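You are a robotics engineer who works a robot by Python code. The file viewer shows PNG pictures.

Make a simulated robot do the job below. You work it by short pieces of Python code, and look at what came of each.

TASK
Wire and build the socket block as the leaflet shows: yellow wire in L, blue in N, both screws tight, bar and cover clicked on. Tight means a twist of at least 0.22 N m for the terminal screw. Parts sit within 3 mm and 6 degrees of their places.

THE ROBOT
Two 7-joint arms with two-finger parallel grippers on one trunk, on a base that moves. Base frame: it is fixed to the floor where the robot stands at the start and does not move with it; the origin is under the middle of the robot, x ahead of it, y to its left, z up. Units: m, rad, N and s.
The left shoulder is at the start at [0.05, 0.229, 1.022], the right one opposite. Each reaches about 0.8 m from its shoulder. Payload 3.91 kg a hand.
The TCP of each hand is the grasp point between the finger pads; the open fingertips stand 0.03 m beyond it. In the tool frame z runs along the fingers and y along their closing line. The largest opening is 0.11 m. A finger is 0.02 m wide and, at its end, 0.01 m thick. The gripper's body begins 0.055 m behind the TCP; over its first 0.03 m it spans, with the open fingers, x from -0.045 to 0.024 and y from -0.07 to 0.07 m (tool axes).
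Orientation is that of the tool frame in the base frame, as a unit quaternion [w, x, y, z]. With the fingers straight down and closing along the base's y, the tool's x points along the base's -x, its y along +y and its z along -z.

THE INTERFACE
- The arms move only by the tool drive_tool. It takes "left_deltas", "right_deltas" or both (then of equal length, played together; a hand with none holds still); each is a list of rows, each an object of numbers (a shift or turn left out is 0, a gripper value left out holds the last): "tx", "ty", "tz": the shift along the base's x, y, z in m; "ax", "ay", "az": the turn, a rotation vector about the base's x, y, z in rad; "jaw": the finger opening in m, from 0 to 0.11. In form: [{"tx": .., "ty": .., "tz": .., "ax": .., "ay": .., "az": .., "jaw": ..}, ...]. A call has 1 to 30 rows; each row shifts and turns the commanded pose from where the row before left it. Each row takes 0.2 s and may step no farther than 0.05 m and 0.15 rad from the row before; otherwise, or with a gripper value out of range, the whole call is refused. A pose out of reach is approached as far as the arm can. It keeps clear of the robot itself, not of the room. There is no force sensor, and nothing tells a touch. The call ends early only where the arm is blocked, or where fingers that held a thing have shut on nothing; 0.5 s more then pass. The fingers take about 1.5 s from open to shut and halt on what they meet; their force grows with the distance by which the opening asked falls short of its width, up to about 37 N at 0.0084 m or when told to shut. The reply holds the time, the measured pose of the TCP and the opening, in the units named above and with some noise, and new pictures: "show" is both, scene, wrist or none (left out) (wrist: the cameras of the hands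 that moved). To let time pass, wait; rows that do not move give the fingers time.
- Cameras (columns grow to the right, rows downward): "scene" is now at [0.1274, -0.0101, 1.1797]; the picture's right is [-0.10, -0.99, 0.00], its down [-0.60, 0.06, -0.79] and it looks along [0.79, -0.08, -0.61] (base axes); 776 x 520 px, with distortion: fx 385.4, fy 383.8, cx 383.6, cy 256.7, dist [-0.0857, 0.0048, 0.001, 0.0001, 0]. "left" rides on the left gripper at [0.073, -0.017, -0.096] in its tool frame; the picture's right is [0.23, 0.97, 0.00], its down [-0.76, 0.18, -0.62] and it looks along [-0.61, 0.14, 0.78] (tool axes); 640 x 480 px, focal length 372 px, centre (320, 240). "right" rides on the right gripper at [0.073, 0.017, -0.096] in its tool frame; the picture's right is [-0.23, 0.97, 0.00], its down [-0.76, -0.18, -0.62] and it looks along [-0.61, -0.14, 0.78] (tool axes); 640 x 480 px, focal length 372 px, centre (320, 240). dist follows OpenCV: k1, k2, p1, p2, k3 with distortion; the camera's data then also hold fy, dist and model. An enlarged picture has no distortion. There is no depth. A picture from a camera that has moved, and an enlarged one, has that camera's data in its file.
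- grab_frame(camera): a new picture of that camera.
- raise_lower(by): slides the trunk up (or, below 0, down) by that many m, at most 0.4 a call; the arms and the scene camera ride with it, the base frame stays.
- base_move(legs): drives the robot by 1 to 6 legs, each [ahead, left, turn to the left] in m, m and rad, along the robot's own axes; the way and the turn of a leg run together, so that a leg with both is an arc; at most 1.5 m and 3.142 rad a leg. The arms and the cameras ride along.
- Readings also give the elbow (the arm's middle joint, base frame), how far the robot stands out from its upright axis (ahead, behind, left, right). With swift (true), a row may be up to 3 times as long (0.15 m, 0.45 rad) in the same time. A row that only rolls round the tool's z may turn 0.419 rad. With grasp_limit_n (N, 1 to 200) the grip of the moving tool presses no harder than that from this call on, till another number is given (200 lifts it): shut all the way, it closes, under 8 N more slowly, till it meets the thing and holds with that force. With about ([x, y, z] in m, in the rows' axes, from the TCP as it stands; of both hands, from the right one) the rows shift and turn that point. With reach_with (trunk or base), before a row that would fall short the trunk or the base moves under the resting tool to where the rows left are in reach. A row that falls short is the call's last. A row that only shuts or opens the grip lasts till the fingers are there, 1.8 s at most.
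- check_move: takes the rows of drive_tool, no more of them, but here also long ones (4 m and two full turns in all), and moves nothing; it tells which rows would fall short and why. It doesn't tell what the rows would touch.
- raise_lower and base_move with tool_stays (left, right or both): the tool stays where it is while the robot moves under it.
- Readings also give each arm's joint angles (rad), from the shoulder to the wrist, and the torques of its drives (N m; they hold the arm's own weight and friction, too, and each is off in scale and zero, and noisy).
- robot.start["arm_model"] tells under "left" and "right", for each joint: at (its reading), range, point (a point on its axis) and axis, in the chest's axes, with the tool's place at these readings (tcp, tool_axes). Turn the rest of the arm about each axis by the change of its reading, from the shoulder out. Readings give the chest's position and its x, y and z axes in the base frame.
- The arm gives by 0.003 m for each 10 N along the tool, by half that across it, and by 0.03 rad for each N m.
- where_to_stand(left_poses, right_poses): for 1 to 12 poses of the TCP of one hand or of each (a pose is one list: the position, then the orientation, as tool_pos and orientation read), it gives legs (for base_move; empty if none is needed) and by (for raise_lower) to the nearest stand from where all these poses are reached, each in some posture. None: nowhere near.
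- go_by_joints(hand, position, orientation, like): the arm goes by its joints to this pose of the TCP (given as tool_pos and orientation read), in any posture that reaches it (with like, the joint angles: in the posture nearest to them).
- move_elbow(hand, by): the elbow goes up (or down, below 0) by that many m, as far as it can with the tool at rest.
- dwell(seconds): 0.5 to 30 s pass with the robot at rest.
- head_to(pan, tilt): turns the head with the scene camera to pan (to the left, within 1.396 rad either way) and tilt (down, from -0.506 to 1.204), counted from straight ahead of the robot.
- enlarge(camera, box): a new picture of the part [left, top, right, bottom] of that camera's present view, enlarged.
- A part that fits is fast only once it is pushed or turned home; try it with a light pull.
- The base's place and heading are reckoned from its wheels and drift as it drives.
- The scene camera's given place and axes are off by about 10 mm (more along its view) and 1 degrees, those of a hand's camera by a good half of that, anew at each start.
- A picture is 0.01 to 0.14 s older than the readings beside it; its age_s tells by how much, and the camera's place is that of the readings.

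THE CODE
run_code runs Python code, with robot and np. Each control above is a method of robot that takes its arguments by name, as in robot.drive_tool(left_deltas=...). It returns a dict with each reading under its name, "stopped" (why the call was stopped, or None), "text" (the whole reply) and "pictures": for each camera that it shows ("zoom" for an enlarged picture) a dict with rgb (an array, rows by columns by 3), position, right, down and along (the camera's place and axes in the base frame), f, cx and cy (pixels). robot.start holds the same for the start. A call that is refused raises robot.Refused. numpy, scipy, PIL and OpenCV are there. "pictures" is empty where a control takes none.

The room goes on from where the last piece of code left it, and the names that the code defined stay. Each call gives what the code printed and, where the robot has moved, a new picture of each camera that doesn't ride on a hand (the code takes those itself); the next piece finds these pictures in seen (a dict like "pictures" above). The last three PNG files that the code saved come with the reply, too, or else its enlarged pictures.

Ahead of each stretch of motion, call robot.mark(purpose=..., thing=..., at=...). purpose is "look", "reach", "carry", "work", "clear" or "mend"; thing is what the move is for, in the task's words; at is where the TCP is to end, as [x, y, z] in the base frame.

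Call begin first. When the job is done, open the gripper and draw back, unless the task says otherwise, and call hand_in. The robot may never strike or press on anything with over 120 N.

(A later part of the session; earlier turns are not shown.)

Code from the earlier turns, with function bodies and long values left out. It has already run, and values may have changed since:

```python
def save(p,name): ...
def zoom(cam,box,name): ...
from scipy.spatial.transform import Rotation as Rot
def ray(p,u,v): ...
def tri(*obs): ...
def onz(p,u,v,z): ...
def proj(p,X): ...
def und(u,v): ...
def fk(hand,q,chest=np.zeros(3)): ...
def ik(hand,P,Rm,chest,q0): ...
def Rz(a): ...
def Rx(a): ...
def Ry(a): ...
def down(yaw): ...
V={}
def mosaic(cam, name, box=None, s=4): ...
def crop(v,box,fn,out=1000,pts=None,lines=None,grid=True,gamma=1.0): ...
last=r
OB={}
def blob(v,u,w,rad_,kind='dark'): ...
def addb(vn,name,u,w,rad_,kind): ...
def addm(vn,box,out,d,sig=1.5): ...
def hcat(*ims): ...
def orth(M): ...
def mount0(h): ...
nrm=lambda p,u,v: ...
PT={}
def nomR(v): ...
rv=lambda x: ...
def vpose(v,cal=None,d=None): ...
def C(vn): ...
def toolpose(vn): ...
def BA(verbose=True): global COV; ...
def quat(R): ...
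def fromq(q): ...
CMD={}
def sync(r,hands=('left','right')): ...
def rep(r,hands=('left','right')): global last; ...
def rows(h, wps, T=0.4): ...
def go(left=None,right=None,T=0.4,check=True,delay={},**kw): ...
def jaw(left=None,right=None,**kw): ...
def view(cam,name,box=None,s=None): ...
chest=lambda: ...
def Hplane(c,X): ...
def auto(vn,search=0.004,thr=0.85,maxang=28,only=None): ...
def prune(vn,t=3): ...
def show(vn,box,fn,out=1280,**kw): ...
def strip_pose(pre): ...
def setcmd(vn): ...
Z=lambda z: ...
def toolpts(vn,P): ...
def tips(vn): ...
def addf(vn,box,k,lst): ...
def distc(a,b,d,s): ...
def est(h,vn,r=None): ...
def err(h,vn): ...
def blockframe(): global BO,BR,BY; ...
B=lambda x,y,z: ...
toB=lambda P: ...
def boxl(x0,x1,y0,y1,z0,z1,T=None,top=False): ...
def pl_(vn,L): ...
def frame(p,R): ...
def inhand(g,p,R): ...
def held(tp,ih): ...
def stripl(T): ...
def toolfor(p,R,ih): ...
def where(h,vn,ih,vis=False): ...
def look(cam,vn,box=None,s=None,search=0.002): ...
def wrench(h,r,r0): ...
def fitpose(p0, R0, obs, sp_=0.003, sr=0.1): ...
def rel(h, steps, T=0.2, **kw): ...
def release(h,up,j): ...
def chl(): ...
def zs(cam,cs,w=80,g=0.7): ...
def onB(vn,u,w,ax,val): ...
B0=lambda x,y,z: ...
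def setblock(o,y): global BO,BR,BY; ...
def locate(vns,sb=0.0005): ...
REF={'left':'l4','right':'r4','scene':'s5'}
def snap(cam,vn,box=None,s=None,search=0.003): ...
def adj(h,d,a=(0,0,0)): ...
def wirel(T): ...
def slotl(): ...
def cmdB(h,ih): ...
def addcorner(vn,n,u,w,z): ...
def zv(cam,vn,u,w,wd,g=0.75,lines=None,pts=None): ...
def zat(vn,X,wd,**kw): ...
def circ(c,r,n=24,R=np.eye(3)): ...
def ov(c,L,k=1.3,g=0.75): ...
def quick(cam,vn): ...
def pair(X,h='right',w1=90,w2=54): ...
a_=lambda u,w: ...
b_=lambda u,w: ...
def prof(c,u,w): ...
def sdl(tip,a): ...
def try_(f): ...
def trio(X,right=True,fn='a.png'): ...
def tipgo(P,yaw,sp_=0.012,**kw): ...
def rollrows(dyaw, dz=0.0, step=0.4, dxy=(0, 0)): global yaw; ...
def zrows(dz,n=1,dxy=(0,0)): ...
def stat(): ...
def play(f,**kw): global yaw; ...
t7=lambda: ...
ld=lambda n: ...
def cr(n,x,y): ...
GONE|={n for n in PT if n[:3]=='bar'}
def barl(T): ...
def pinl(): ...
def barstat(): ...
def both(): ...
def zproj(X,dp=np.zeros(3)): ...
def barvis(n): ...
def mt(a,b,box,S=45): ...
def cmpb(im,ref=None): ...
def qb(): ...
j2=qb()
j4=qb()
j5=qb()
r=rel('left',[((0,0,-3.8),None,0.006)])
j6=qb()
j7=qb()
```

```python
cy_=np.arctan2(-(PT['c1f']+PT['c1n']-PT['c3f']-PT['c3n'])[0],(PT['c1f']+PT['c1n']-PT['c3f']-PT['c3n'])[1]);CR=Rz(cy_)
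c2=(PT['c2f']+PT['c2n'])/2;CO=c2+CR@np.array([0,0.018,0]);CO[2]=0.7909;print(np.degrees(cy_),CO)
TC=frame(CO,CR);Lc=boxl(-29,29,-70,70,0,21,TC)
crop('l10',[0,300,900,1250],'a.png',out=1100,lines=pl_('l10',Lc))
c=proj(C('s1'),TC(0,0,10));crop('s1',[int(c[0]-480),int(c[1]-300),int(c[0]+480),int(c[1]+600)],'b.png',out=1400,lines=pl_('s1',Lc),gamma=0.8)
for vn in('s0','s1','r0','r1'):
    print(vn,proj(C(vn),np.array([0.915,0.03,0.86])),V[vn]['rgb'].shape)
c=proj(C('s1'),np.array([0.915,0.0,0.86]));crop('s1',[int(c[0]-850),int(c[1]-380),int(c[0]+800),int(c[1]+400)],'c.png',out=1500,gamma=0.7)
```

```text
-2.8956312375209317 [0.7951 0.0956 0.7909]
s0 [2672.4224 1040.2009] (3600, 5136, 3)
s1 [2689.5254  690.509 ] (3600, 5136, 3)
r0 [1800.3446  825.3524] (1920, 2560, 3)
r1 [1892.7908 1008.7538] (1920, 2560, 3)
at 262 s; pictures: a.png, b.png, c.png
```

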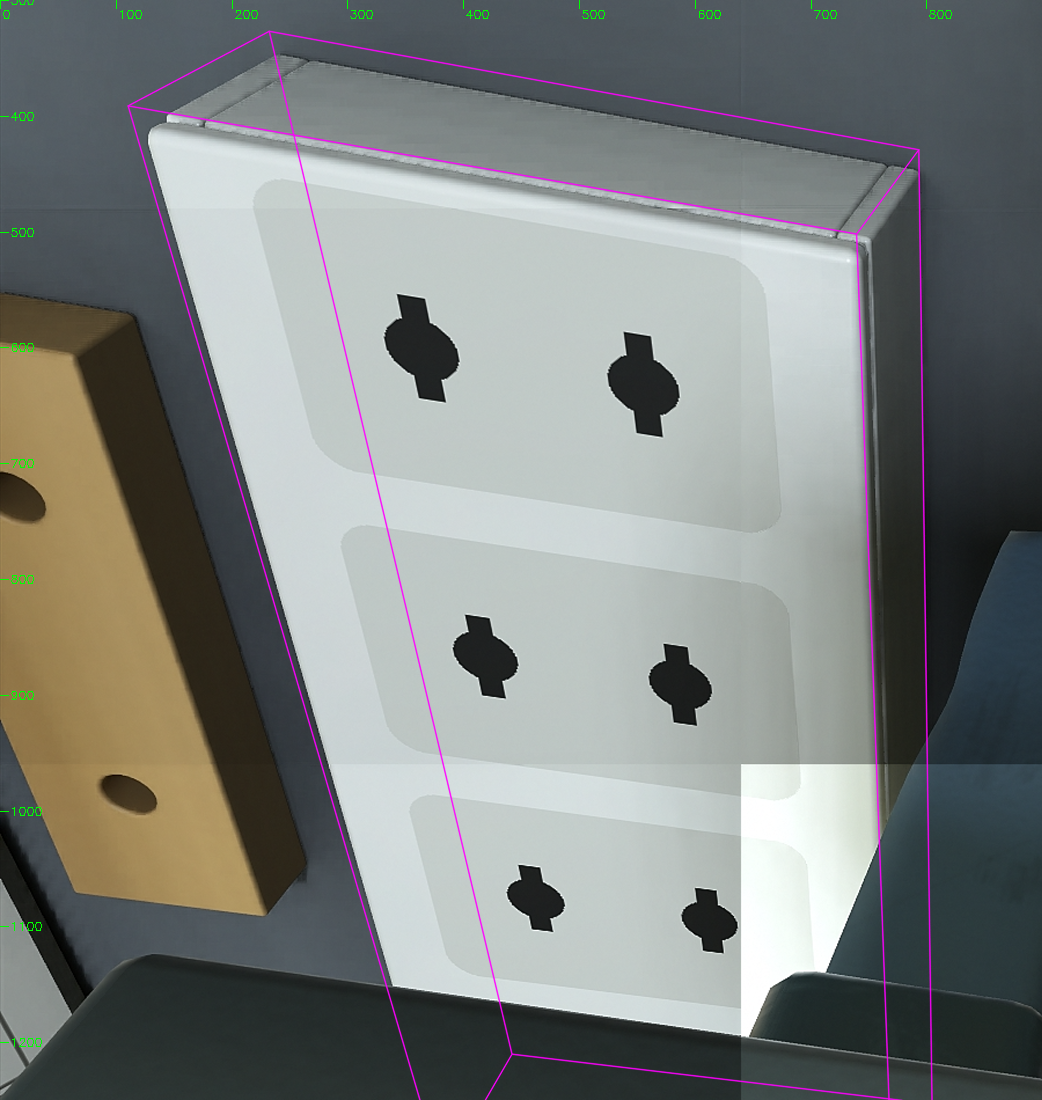

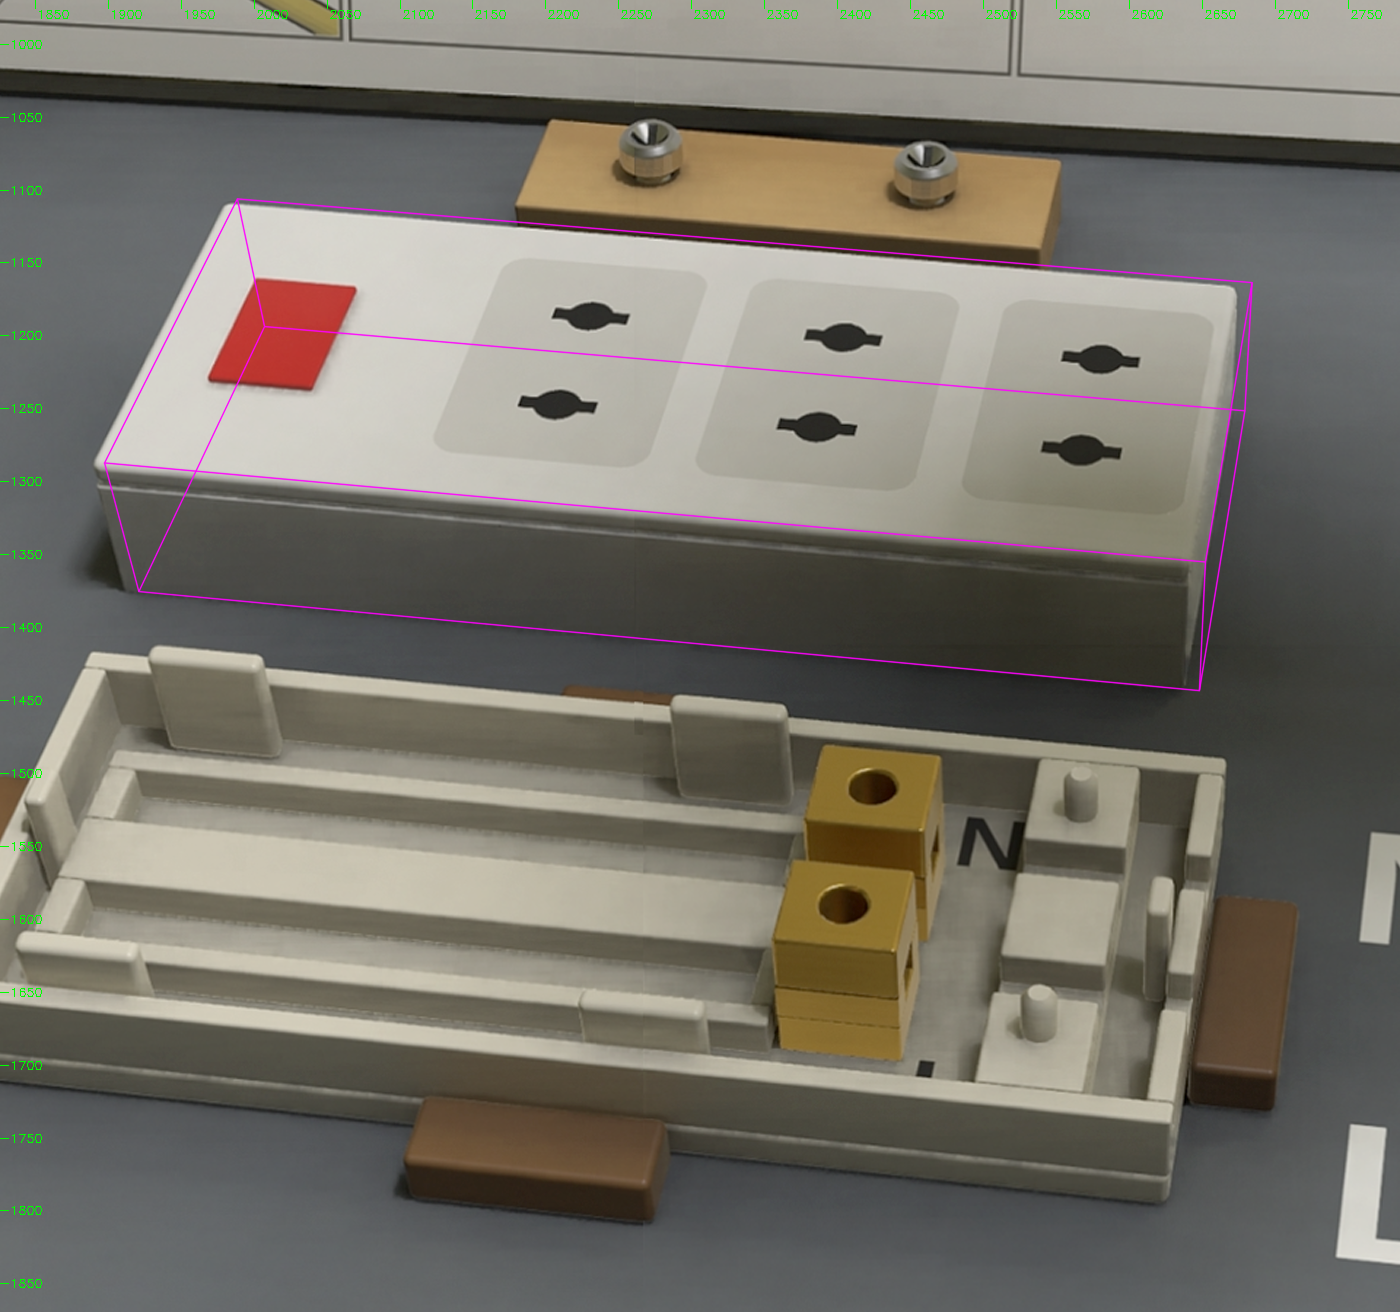

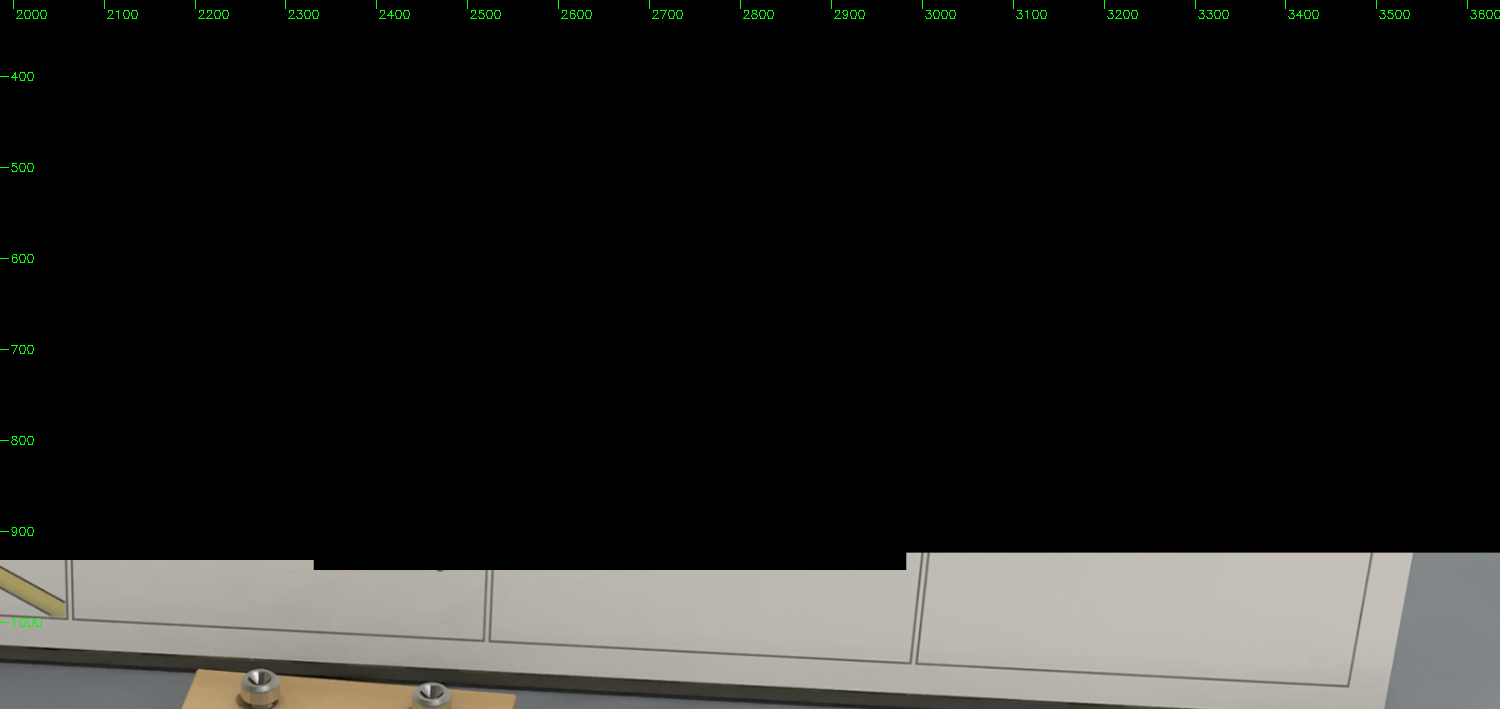

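```python
CO=c2+CR@np.array([0,0.0195,0]);CO[2]=0.7909;TC=frame(CO,CR)
c=proj(C('s0'),np.array([0.915,0.0,0.86]));crop('s0',[int(c[0]-750),int(c[1]-330),int(c[0]+800),int(c[1]+420)],'a.png',out=1500,gamma=0.7)
# command-to-true offset of the left hand from l10
tp=toolpose('l10');off=tp[0]-V['l10']['cmd'][0];dR=tp[1]@V['l10']['cmd'][1].T;print('true-cmd',off*1000,np.degrees(Rot.from_matrix(dR).as_rotvec()))
tp=toolpose('l11');off1=tp[0]-V['l11']['cmd'][0];dR1=tp[1]@V['l11']['cmd'][1].T;print('true-cmd',off1*1000,np.degrees(Rot.from_matrix(dR1).as_rotvec()))
print(np.degrees(BY),BO)
off=(off+off1)/2
yg=90+np.degrees(cy_)
G=CO+Z(0.0405)-off
P0=CMD['left'][0]
path=[(P0+Z(0.032),None,0.064,0.08),(G+Z(0.035),down(yg),0.068,0.15),(G+Z(0.012),None,None,0.06),(G,None,None,0.025)]
E=B(0,0,14+40.5)-off
def chk(h,wps):
    P,R,_=CMD[h];rs=[]
    for p,r_,*_ in wps:
        p=P if p is None else p;r_=R if r_ is None else r_
        rs.append(dict(zip(('tx','ty','tz','ax','ay','az'),map(float,np.r_[p-P,Rot.from_matrix(r_@R.T).as_rotvec()]))));P,R=p,r_
    c=robot.check_move(**{h+'_deltas':rs});print(c['text'])
print(down(yg).round(3),CMD['left'][1].round(3))
chk('left',path+[(G+Z(0.05),None),((G+E)/2+Z(0.045),down(yg+60)),(E+Z(0.04),down(yg+120)),(E+Z(0.03),down(270+np.degrees(BY))),(E-Z(0.012),None),(None,down(273+np.degrees(BY)))])
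```

```text
true-cmd [-0.2837 -0.2921  1.1221] [ 0.1441 -0.0535 -0.3287]
true-cmd [-0.4132 -0.3769  1.101 ] [ 0.493   0.073  -0.1894]
-4.352295946618188 [0.7098 0.0942 0.7909]
[[-0.652  0.758  0.   ]
 [ 0.758  0.652  0.   ]
 [ 0.     0.    -1.   ]] [[-0.073 -0.997  0.003]
 [-0.997  0.073 -0.004]
 [ 0.003 -0.003 -1.   ]]
left hand would fall short: row 6, 7 (row 6: joint 7 at its end (1 is at the shoulder); short by 0.041 m and 2.688 rad; another posture of the arm reaches the last pose; with reach_with the robot looks for a place from which the rows are in reach)
at 262 s; pictures: scene, a.png
```

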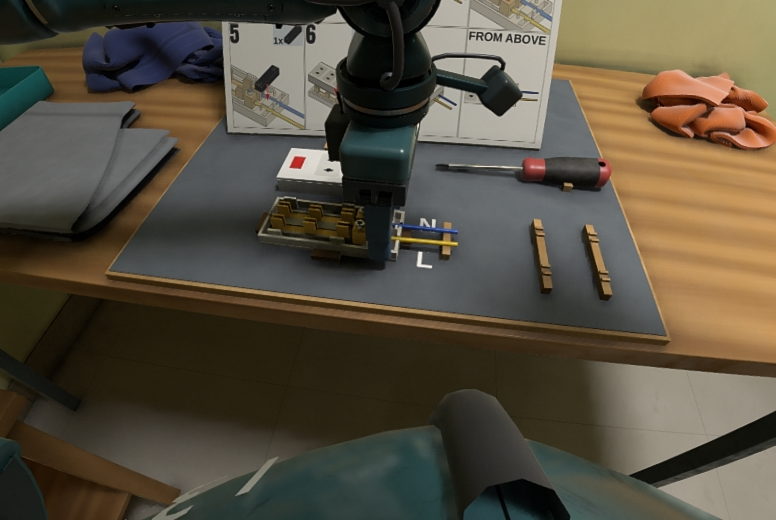

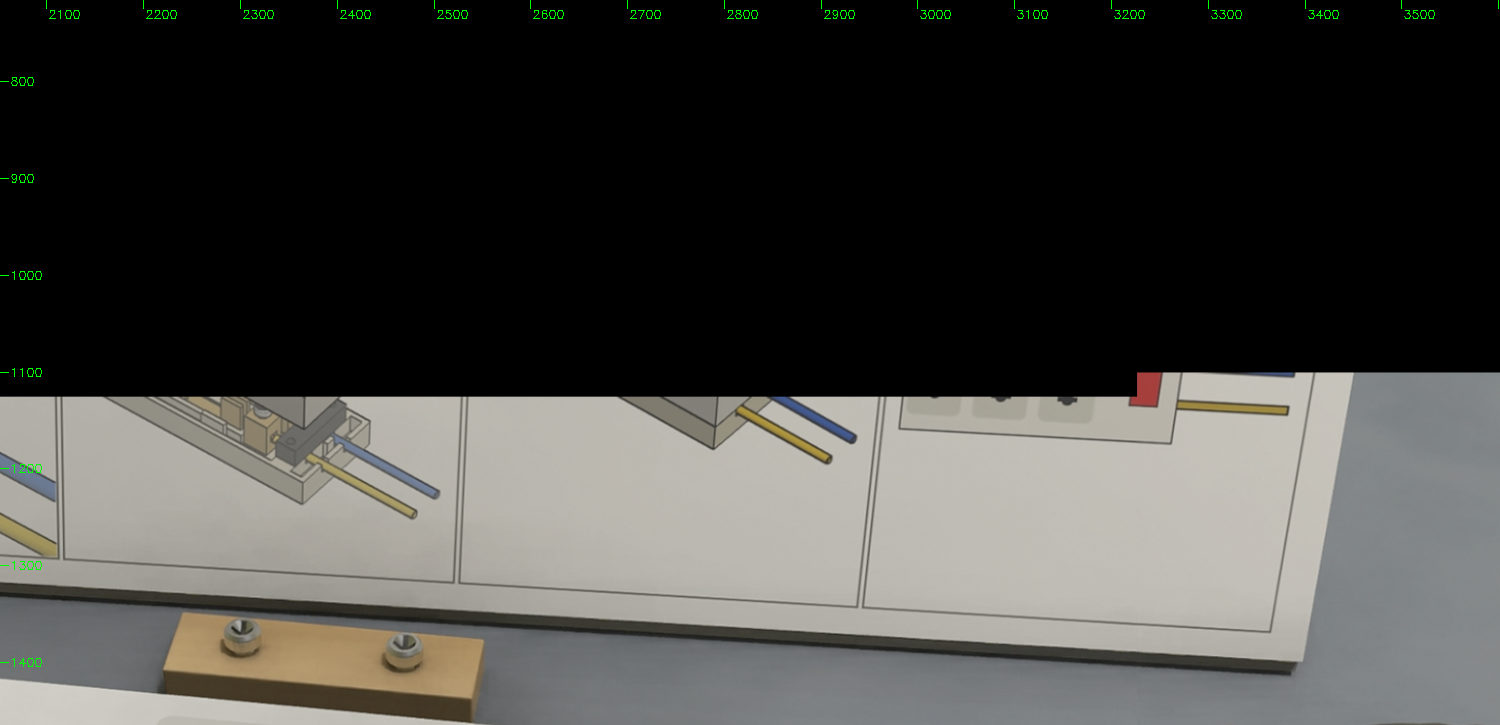

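```python
dn=lambda d:down(np.radians(d))
ye=270+np.degrees(BY)
path=[(P0+Z(0.032),None,0.064,0.08),(G+Z(0.035),dn(yg+0.2),0.068,0.15),(G+Z(0.012),None,None,0.06),(G,None,None,0.025)]
print(dn(yg).round(3))
chk('left',path+[(G+Z(0.05),None),((G+E)/2+Z(0.045),dn(yg+60)),(E+Z(0.04),dn(yg+120)),(E+Z(0.03),dn(ye)),(E-Z(0.012),None),(None,dn(ye+3)),(None,dn(ye+6)),(None,dn(ye+10)),(None,dn(ye+15))])
```

```text
[[-0.051 -0.999  0.   ]
 [-0.999  0.051  0.   ]
 [ 0.     0.    -1.   ]]
every row is in reach
at 262 s; pictures: scene
```

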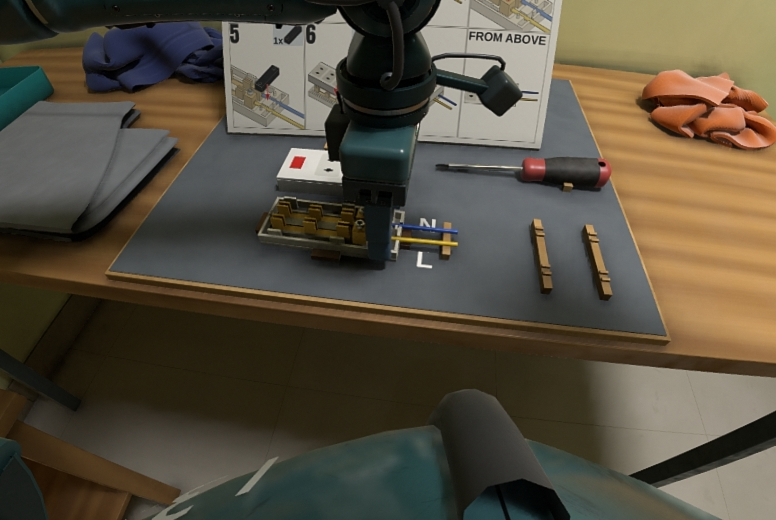

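```python
robot.mark(purpose='reach',thing='cover',at=[float(x) for x in G])
path=[(P0+Z(0.035),None,0.066,0.08),(G+Z(0.04),dn(yg+0.2),0.068,0.15),(G+Z(0.012),None,None,0.07),(G,None,None,0.025)]
r=go(left=path,grasp_limit_n=200)
snap('left','l16',box=[0,0,640,330]);snap('scene','s17',box=[240,120,480,290]);locate(['l16','s17'],0.0005)
tp=toolpose('l16');print('tool in cover frame',(CR.T@(tp[0]-CO)*1000).round(2),np.degrees(Rot.from_matrix(tp[1]@dn(yg).T).as_rotvec()).round(2))
show('l16',[0,0,2560,1320],'a.png',out=1400,lines=pl_('l16',boxl(-29,29,-70,70,0,21,TC)))
c=proj(C('s17'),B(30,-10,14));show('s17',[int(c[0]-580),int(c[1]-400),int(c[0]+520),int(c[1]+380)],'b.png',out=1500,gamma=0.75,lines=pl_('s17',boxl(-29,29,-70,70,0,21,TC)))
c=proj(C('s17'),B(0,-50,14));crop('s17',[int(c[0]-220),int(c[1]-170),int(c[0]+180),int(c[1]+210)],'c.png',out=1100,gamma=0.7)
```

```text
t 265.2 left [0.7938, 0.0983, 0.8309] rot [87.2  0.2  0.2] gap 0.0678 q [1.866, 0.485, -1.719, 1.613, -1.312, 1.557, -0.515] tau [13.57, -0.19, 5.16, -1.42, 0.05, 0.06, 0.13] el [0.64 0.36 1.02]
l16 corr [ 0.   0.2 -1.3 -0.2  0.3 -0. ] {'c2f': 0.3, 'c2n': 0.2, 'c3f': 0.5, 'c3n': 0.4, 'Hnr': 2.4, 'Hfl': 0.8, 'Hfr': 2.9}
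s17 corr [ 0.1  0.  -0.4  0.1  0.6 -0.1] {'c2f': 0.2, 'c2n': 0.3, 'c3f': 0.3, 'c3n': 0.3, 'red': 0.9, 'Bfl': 0.3, 'Bfr': 0.6, 'Bnr': 2.4, 'Bnl': 0.2, 'Bnlb': 1.8, 'tLfr': 0.6, 'Hnr': 0.5, 'Rfl': 0.9, 'Rfr': 0.1, 'Rnl': 0.1, 'Rnr': 1.0, 'L': 0.4, 'N1': 0.0, 'N2': 0.1, 'L1': 0.5, 'L2': 0.5}
block shift [-0.01  0.01  0.  ] -1.71
tool in cover frame [-0.22  1.1  39.77] [0.28 0.01 0.05]
at 265 s; pictures: scene, a.png, b.png, c.png
```

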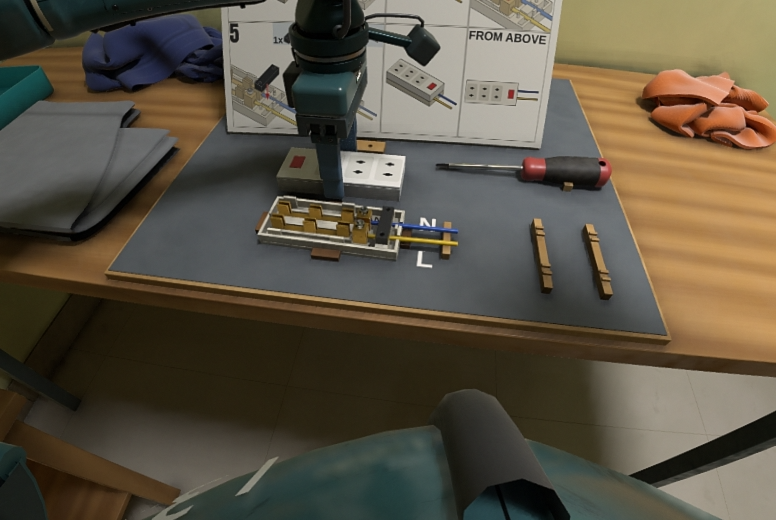

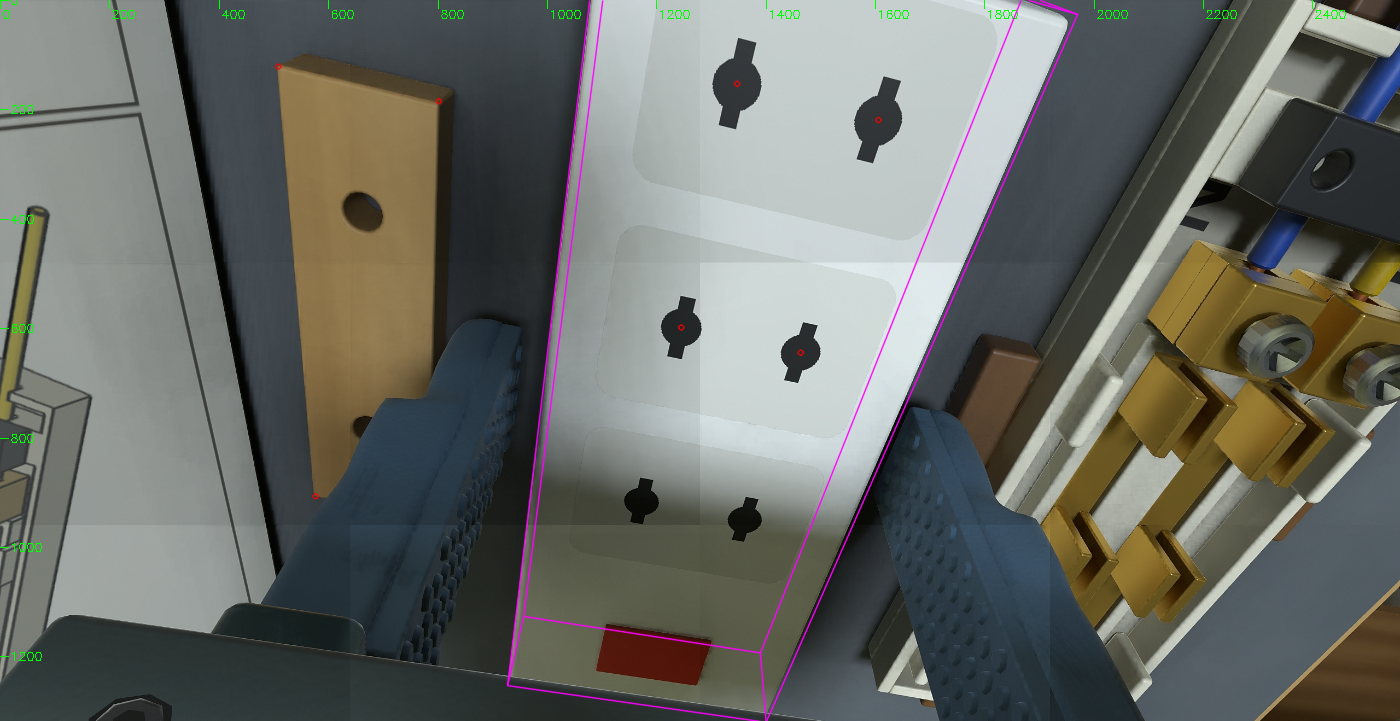

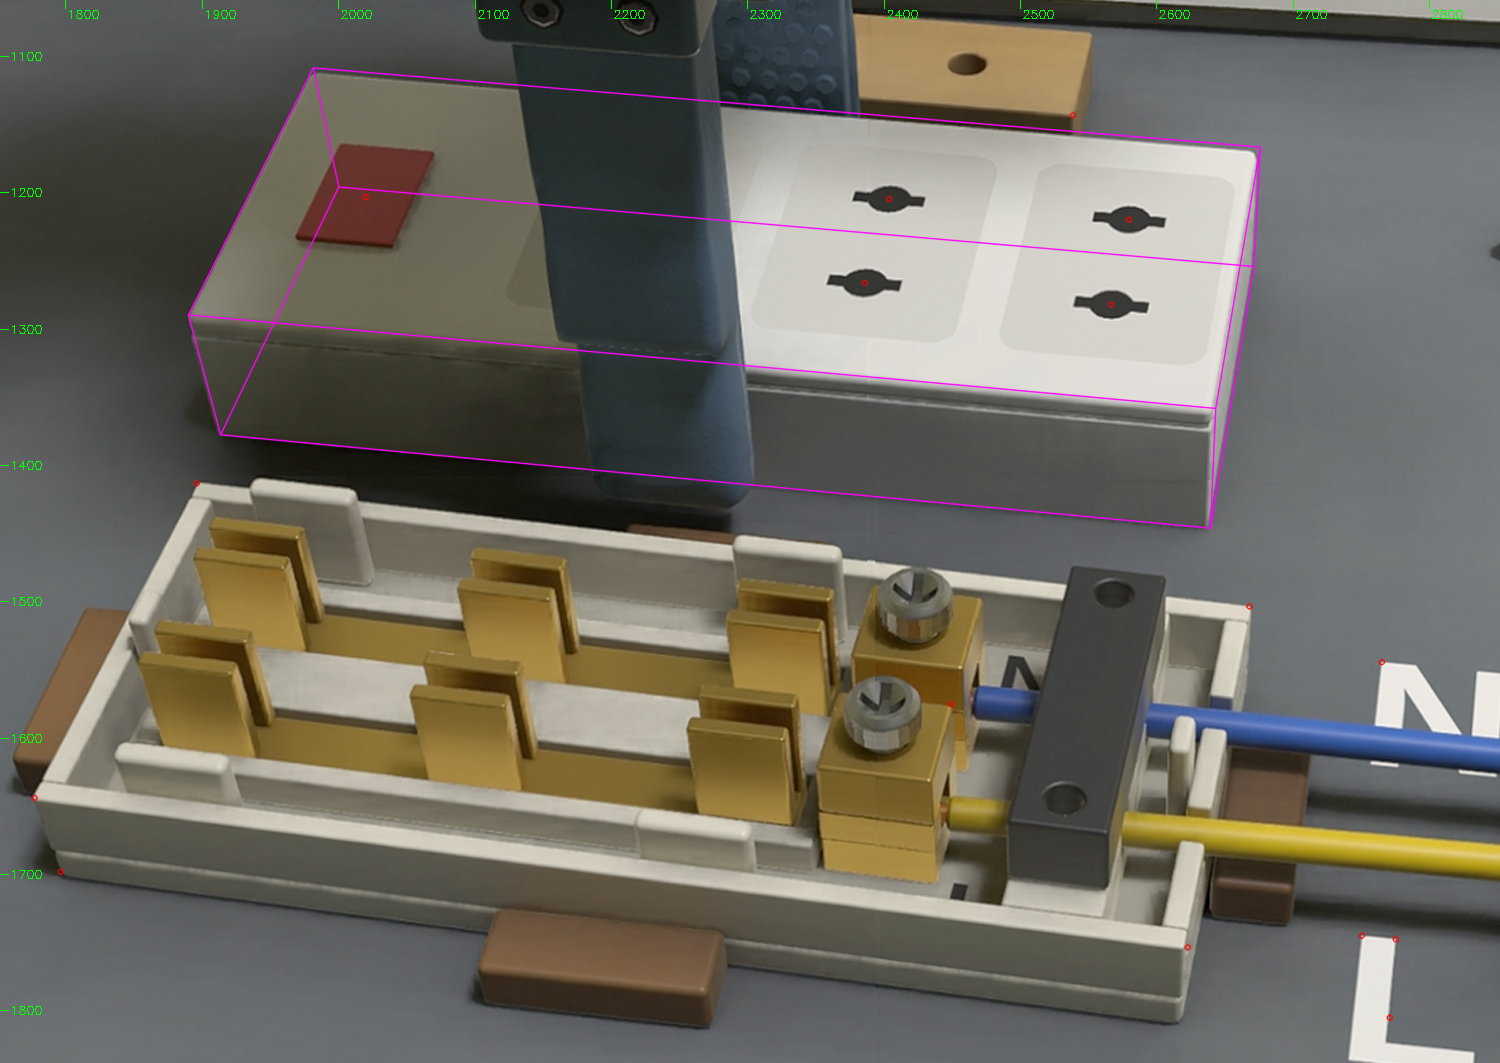

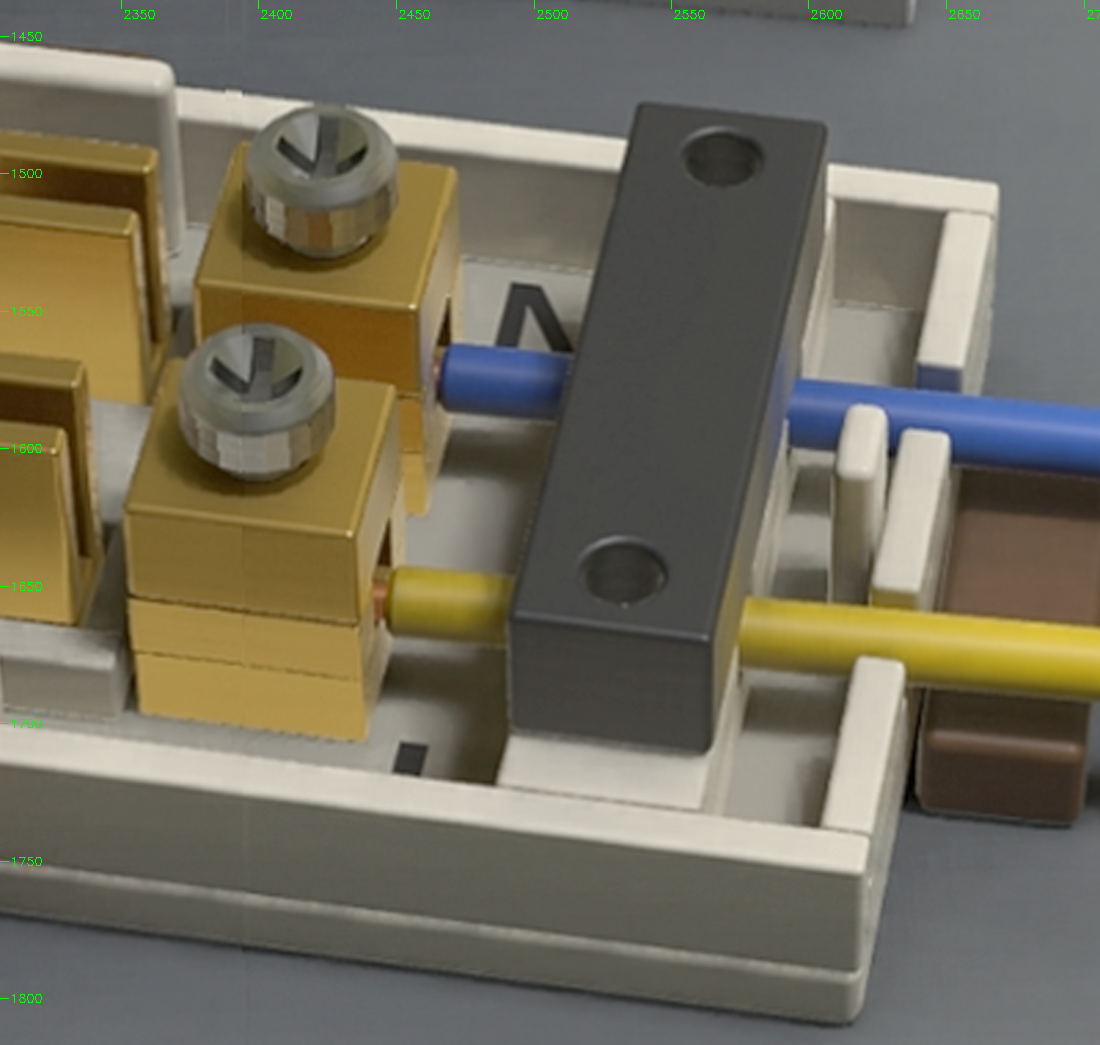

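```python
jaw(left=0.0,grasp_limit_n=200)
CL={n:CR.T@(PT[n]-CO) for n in('c1f','c1n','c2f','c2n','c3f','c3n','red')};print({n:(v*1000).round(2) for n,v in CL.items()})
snap('left','l17',box=[0,0,640,330]);snap('scene','s18',box=[240,120,480,290])
for a,b in(('l16','l17'),('s17','s18')):
    print({n:(np.array(OB[b][n][:2])-OB[a][n][:2]).round(1) for n in OB[b] if n in OB[a]})
Lb=boxl(-29,29,-70,70,0,14)+boxl(-22,22,-60,-48,14,24)
crop('l17',[1500,0,2560,1320],'a.png',out=1200,lines=pl_('l17',Lb))
c=proj(C('s18'),B(0,0,14));crop('s18',[int(c[0]-500),int(c[1]-220),int(c[0]+500),int(c[1]+270)],'b.png',out=1700,gamma=0.75,lines=pl_('s18',Lb))
```

```text
t 266.1 left [0.7938, 0.0983, 0.831] rot [87.2  0.2  0.2] gap 0.0571 q [1.866, 0.485, -1.719, 1.613, -1.312, 1.557, -0.515] tau [13.35, 0.07, 5.27, -1.09, -0.05, -0.06, 0.09] el [0.64 0.36 1.02]
{'c1f': array([ 9.52, 14.46, 21.04]), 'c1n': array([-9.52, 14.48, 21.04]), 'c2f': array([  9.51, -19.52,  21.03]), 'c2n': array([ -9.51, -19.48,  21.02]), 'c3f': array([  9.51, -53.56,  21.01]), 'c3n': array([ -9.52, -53.55,  21.01]), 'red': array([-0.26, 53.53, 21.23])}
{'c2f': array([ 3.3, -1.4]), 'c2n': array([ 2.6, -1.4]), 'c3f': array([ 3.9, -0.4]), 'c3n': array([ 3.1, -0.5]), 'Hnr': array([ 1.1, -1.5]), 'Hfl': array([-0.1, -2.3]), 'Hfr': array([ 1.6, -1.6])}
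{'c2f': array([0. , 0.9]), 'c2n': array([-0.,  1.]), 'c3f': array([-0. ,  0.9]), 'c3n': array([0.1, 1. ]), 'red': array([-0.2,  1.4]), 'Bfl': array([-0. ,  0.1]), 'Bfr': array([-0.2,  0. ]), 'Bnr': array([-0.1, -0.1]), 'Bnl': array([0. , 0.4]), 'Bnlb': array([-0.1,  0.1]), 'tLfr': array([-0.1, -0.1]), 'Hnr': array([-0.1,  0. ]), 'Rfl': array([-0., -0.]), 'Rfr': array([-0. , -0.2]), 'Rnl': array([-0.1, -0. ]), 'Rnr': array([-0.1, -0. ]), 'L': array([-0.1, -0. ]), 'N1': array([-0.1,  0. ]), 'N2': array([-0.1,  0. ]), 'L1': array([-0.1, -0. ]), 'L2': array([-0.1, -0. ])}
at 266 s; pictures: scene, a.png, b.png
```

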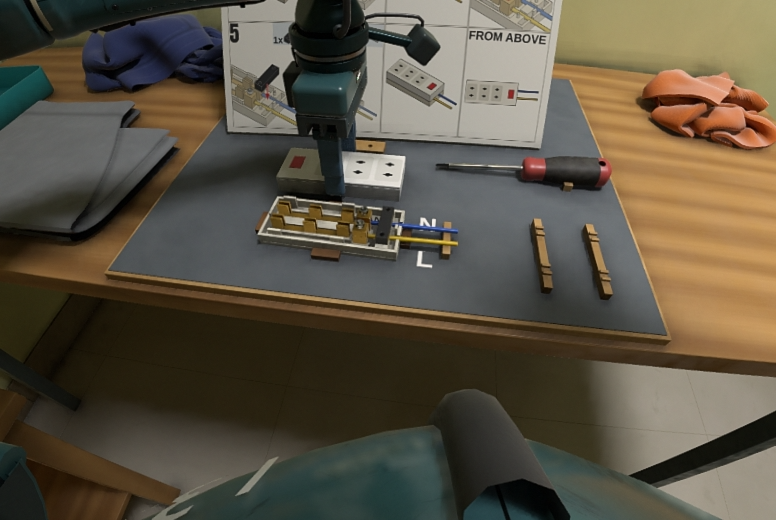

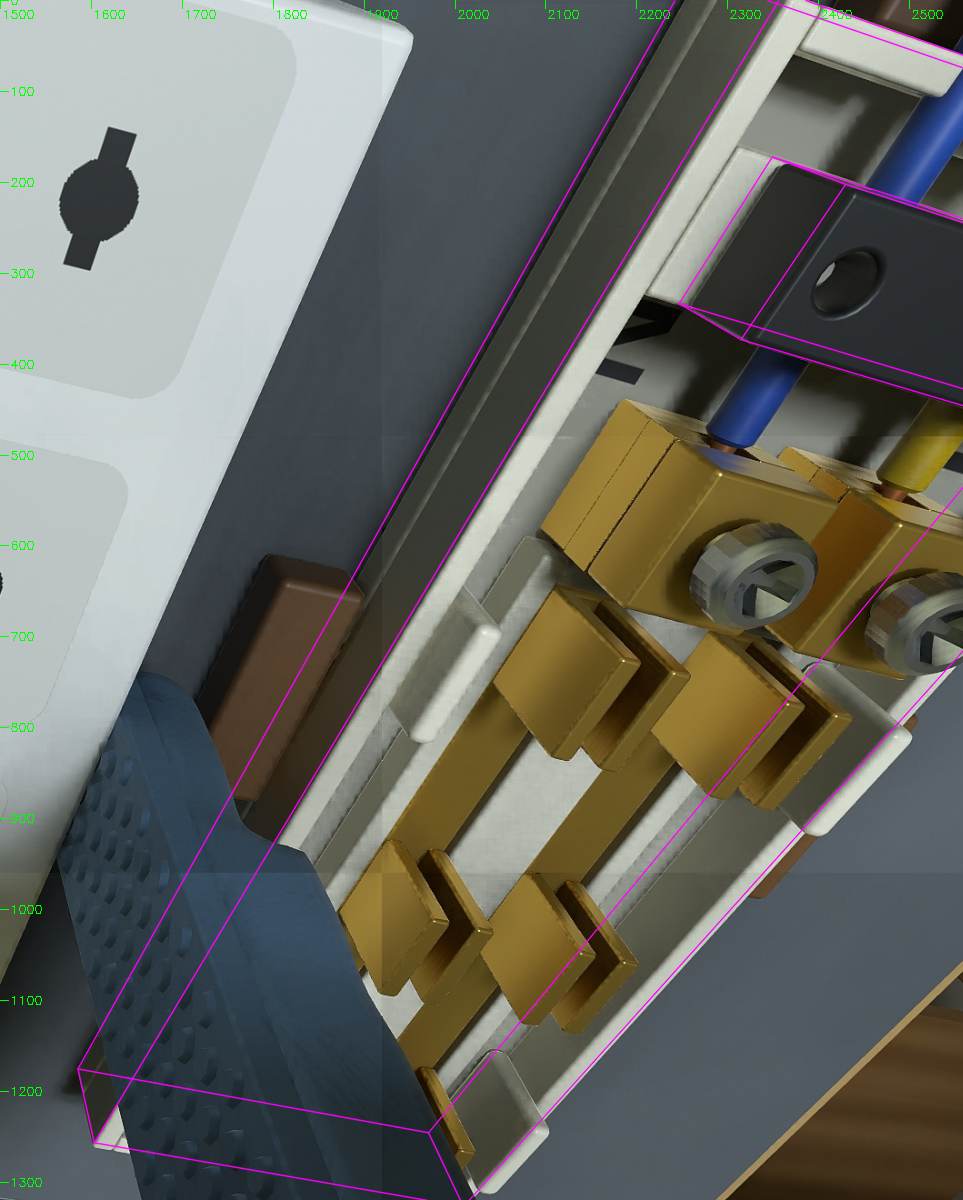

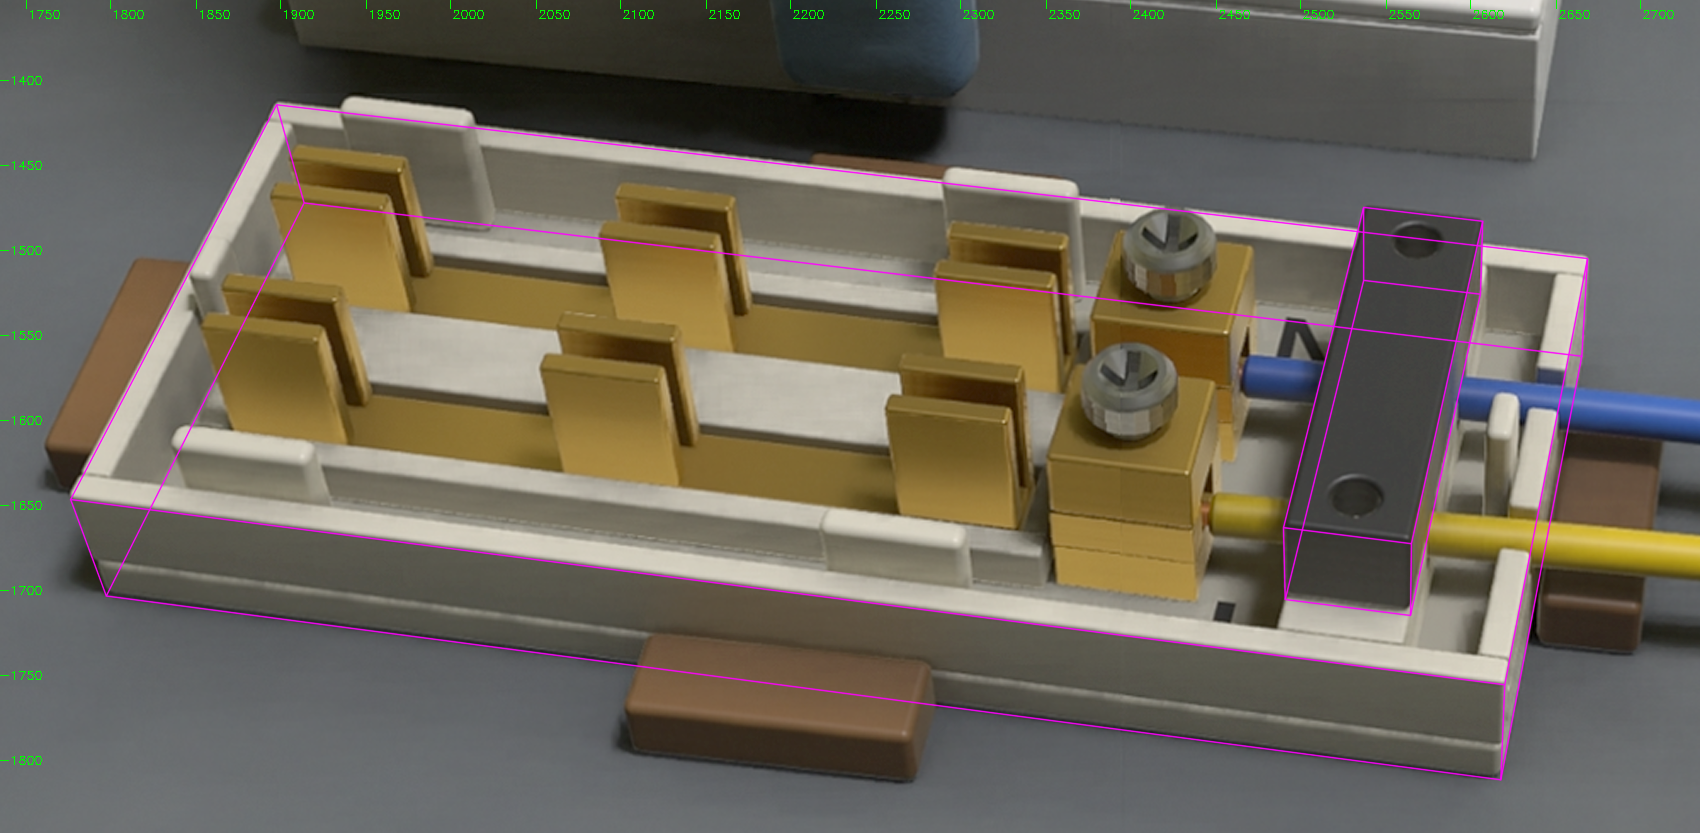

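```python
REF['left']='l16';REF['scene']='s17'
ihC=inhand(toolpose('l16'),CO+CR@np.array([-0.00023,0,0]),CR);print(ihC[0]*1000)
GONE|=set(CL)
RE=BR@Rz(np.pi)
pe,Re=toolfor(B(0,0,14),RE,ihC);E=pe-off;Rc=Rz(np.radians(0.2))@Re
print(E,np.degrees(Rot.from_matrix(Rc@dn(ye).T).as_rotvec()))
robot.mark(purpose='carry',thing='cover',at=[float(x) for x in E])
Gh=G+Z(0.055);Eh=E+Z(0.036)
path=[(G+Z(0.035),None,None,0.07),(Gh+(Eh-Gh)*0.08,dn(yg+18),None,0.1),(Gh+(Eh-Gh)*0.55+Z(0.004),dn(yg+100),None,0.1),(Eh,Rc,None,0.1),(E+Z(0.02),None,None,0.05),(E+Z(0.013),None,None,0.018)]
r=go(left=path)
r0=dict(last)
sp=where('left','l16',ihC)
snap('left','l18',box=[0,0,640,330]);snap('scene','s19',box=[230,120,480,290]);locate(['s19'],0.0002)
T=frame(*sp)
show('l18',[0,0,2560,1320],'a.png',out=1400,lines=pl_('l18',boxl(-29,29,-70,70,0,21,T)))
c=proj(C('s19'),B(0,0,24));bx19=[int(c[0]-520),int(c[1]-300),int(c[0]+500),int(c[1]+300)];show('s19',bx19,'b.png',out=1700,gamma=0.75,lines=pl_('s19',boxl(-29,29,-70,70,0,21,T)))
```

```text
[ 1.2902 -0.0007 39.7677]
[0.71   0.0935 0.8436] [-0.2818 -0.0007  0.0206]
t 272.4 left [0.7088, 0.0927, 0.8584] rot [-94.6   0.1  -0.1] gap 0.0571 q [2.311, 0.476, -2.082, 1.934, -0.983, 1.267, 2.683] tau [10.11, 0.09, 4.28, -2.8, -0.14, -0.12, 0.11] el [0.59 0.36 1.13]
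part in block frame [-0.58  0.1  25.9 ] [  0.08  -0.4  179.91]
s19 corr [-0.  -0.1  0.2  0.7 -0.4 -0.3] {'Bnr': 1.6, 'Hnr': 0.7, 'K1fl': 0.3, 'K1fr': 0.8, 'K2fl': 1.4, 'K2fr': 0.4, 'Rfl': 0.9, 'Rfr': 0.2, 'K1nl': 0.9, 'K1nr': 0.9, 'Rnl': 0.4, 'Rnr': 1.0, 'L': 0.5, 'N1': 0.1, 'N2': 0.1, 'L1': 0.5, 'L2': 0.4}
block shift [-0.04 -0.15  0.  ] -1.69
at 272 s; pictures: scene, a.png, b.png
```

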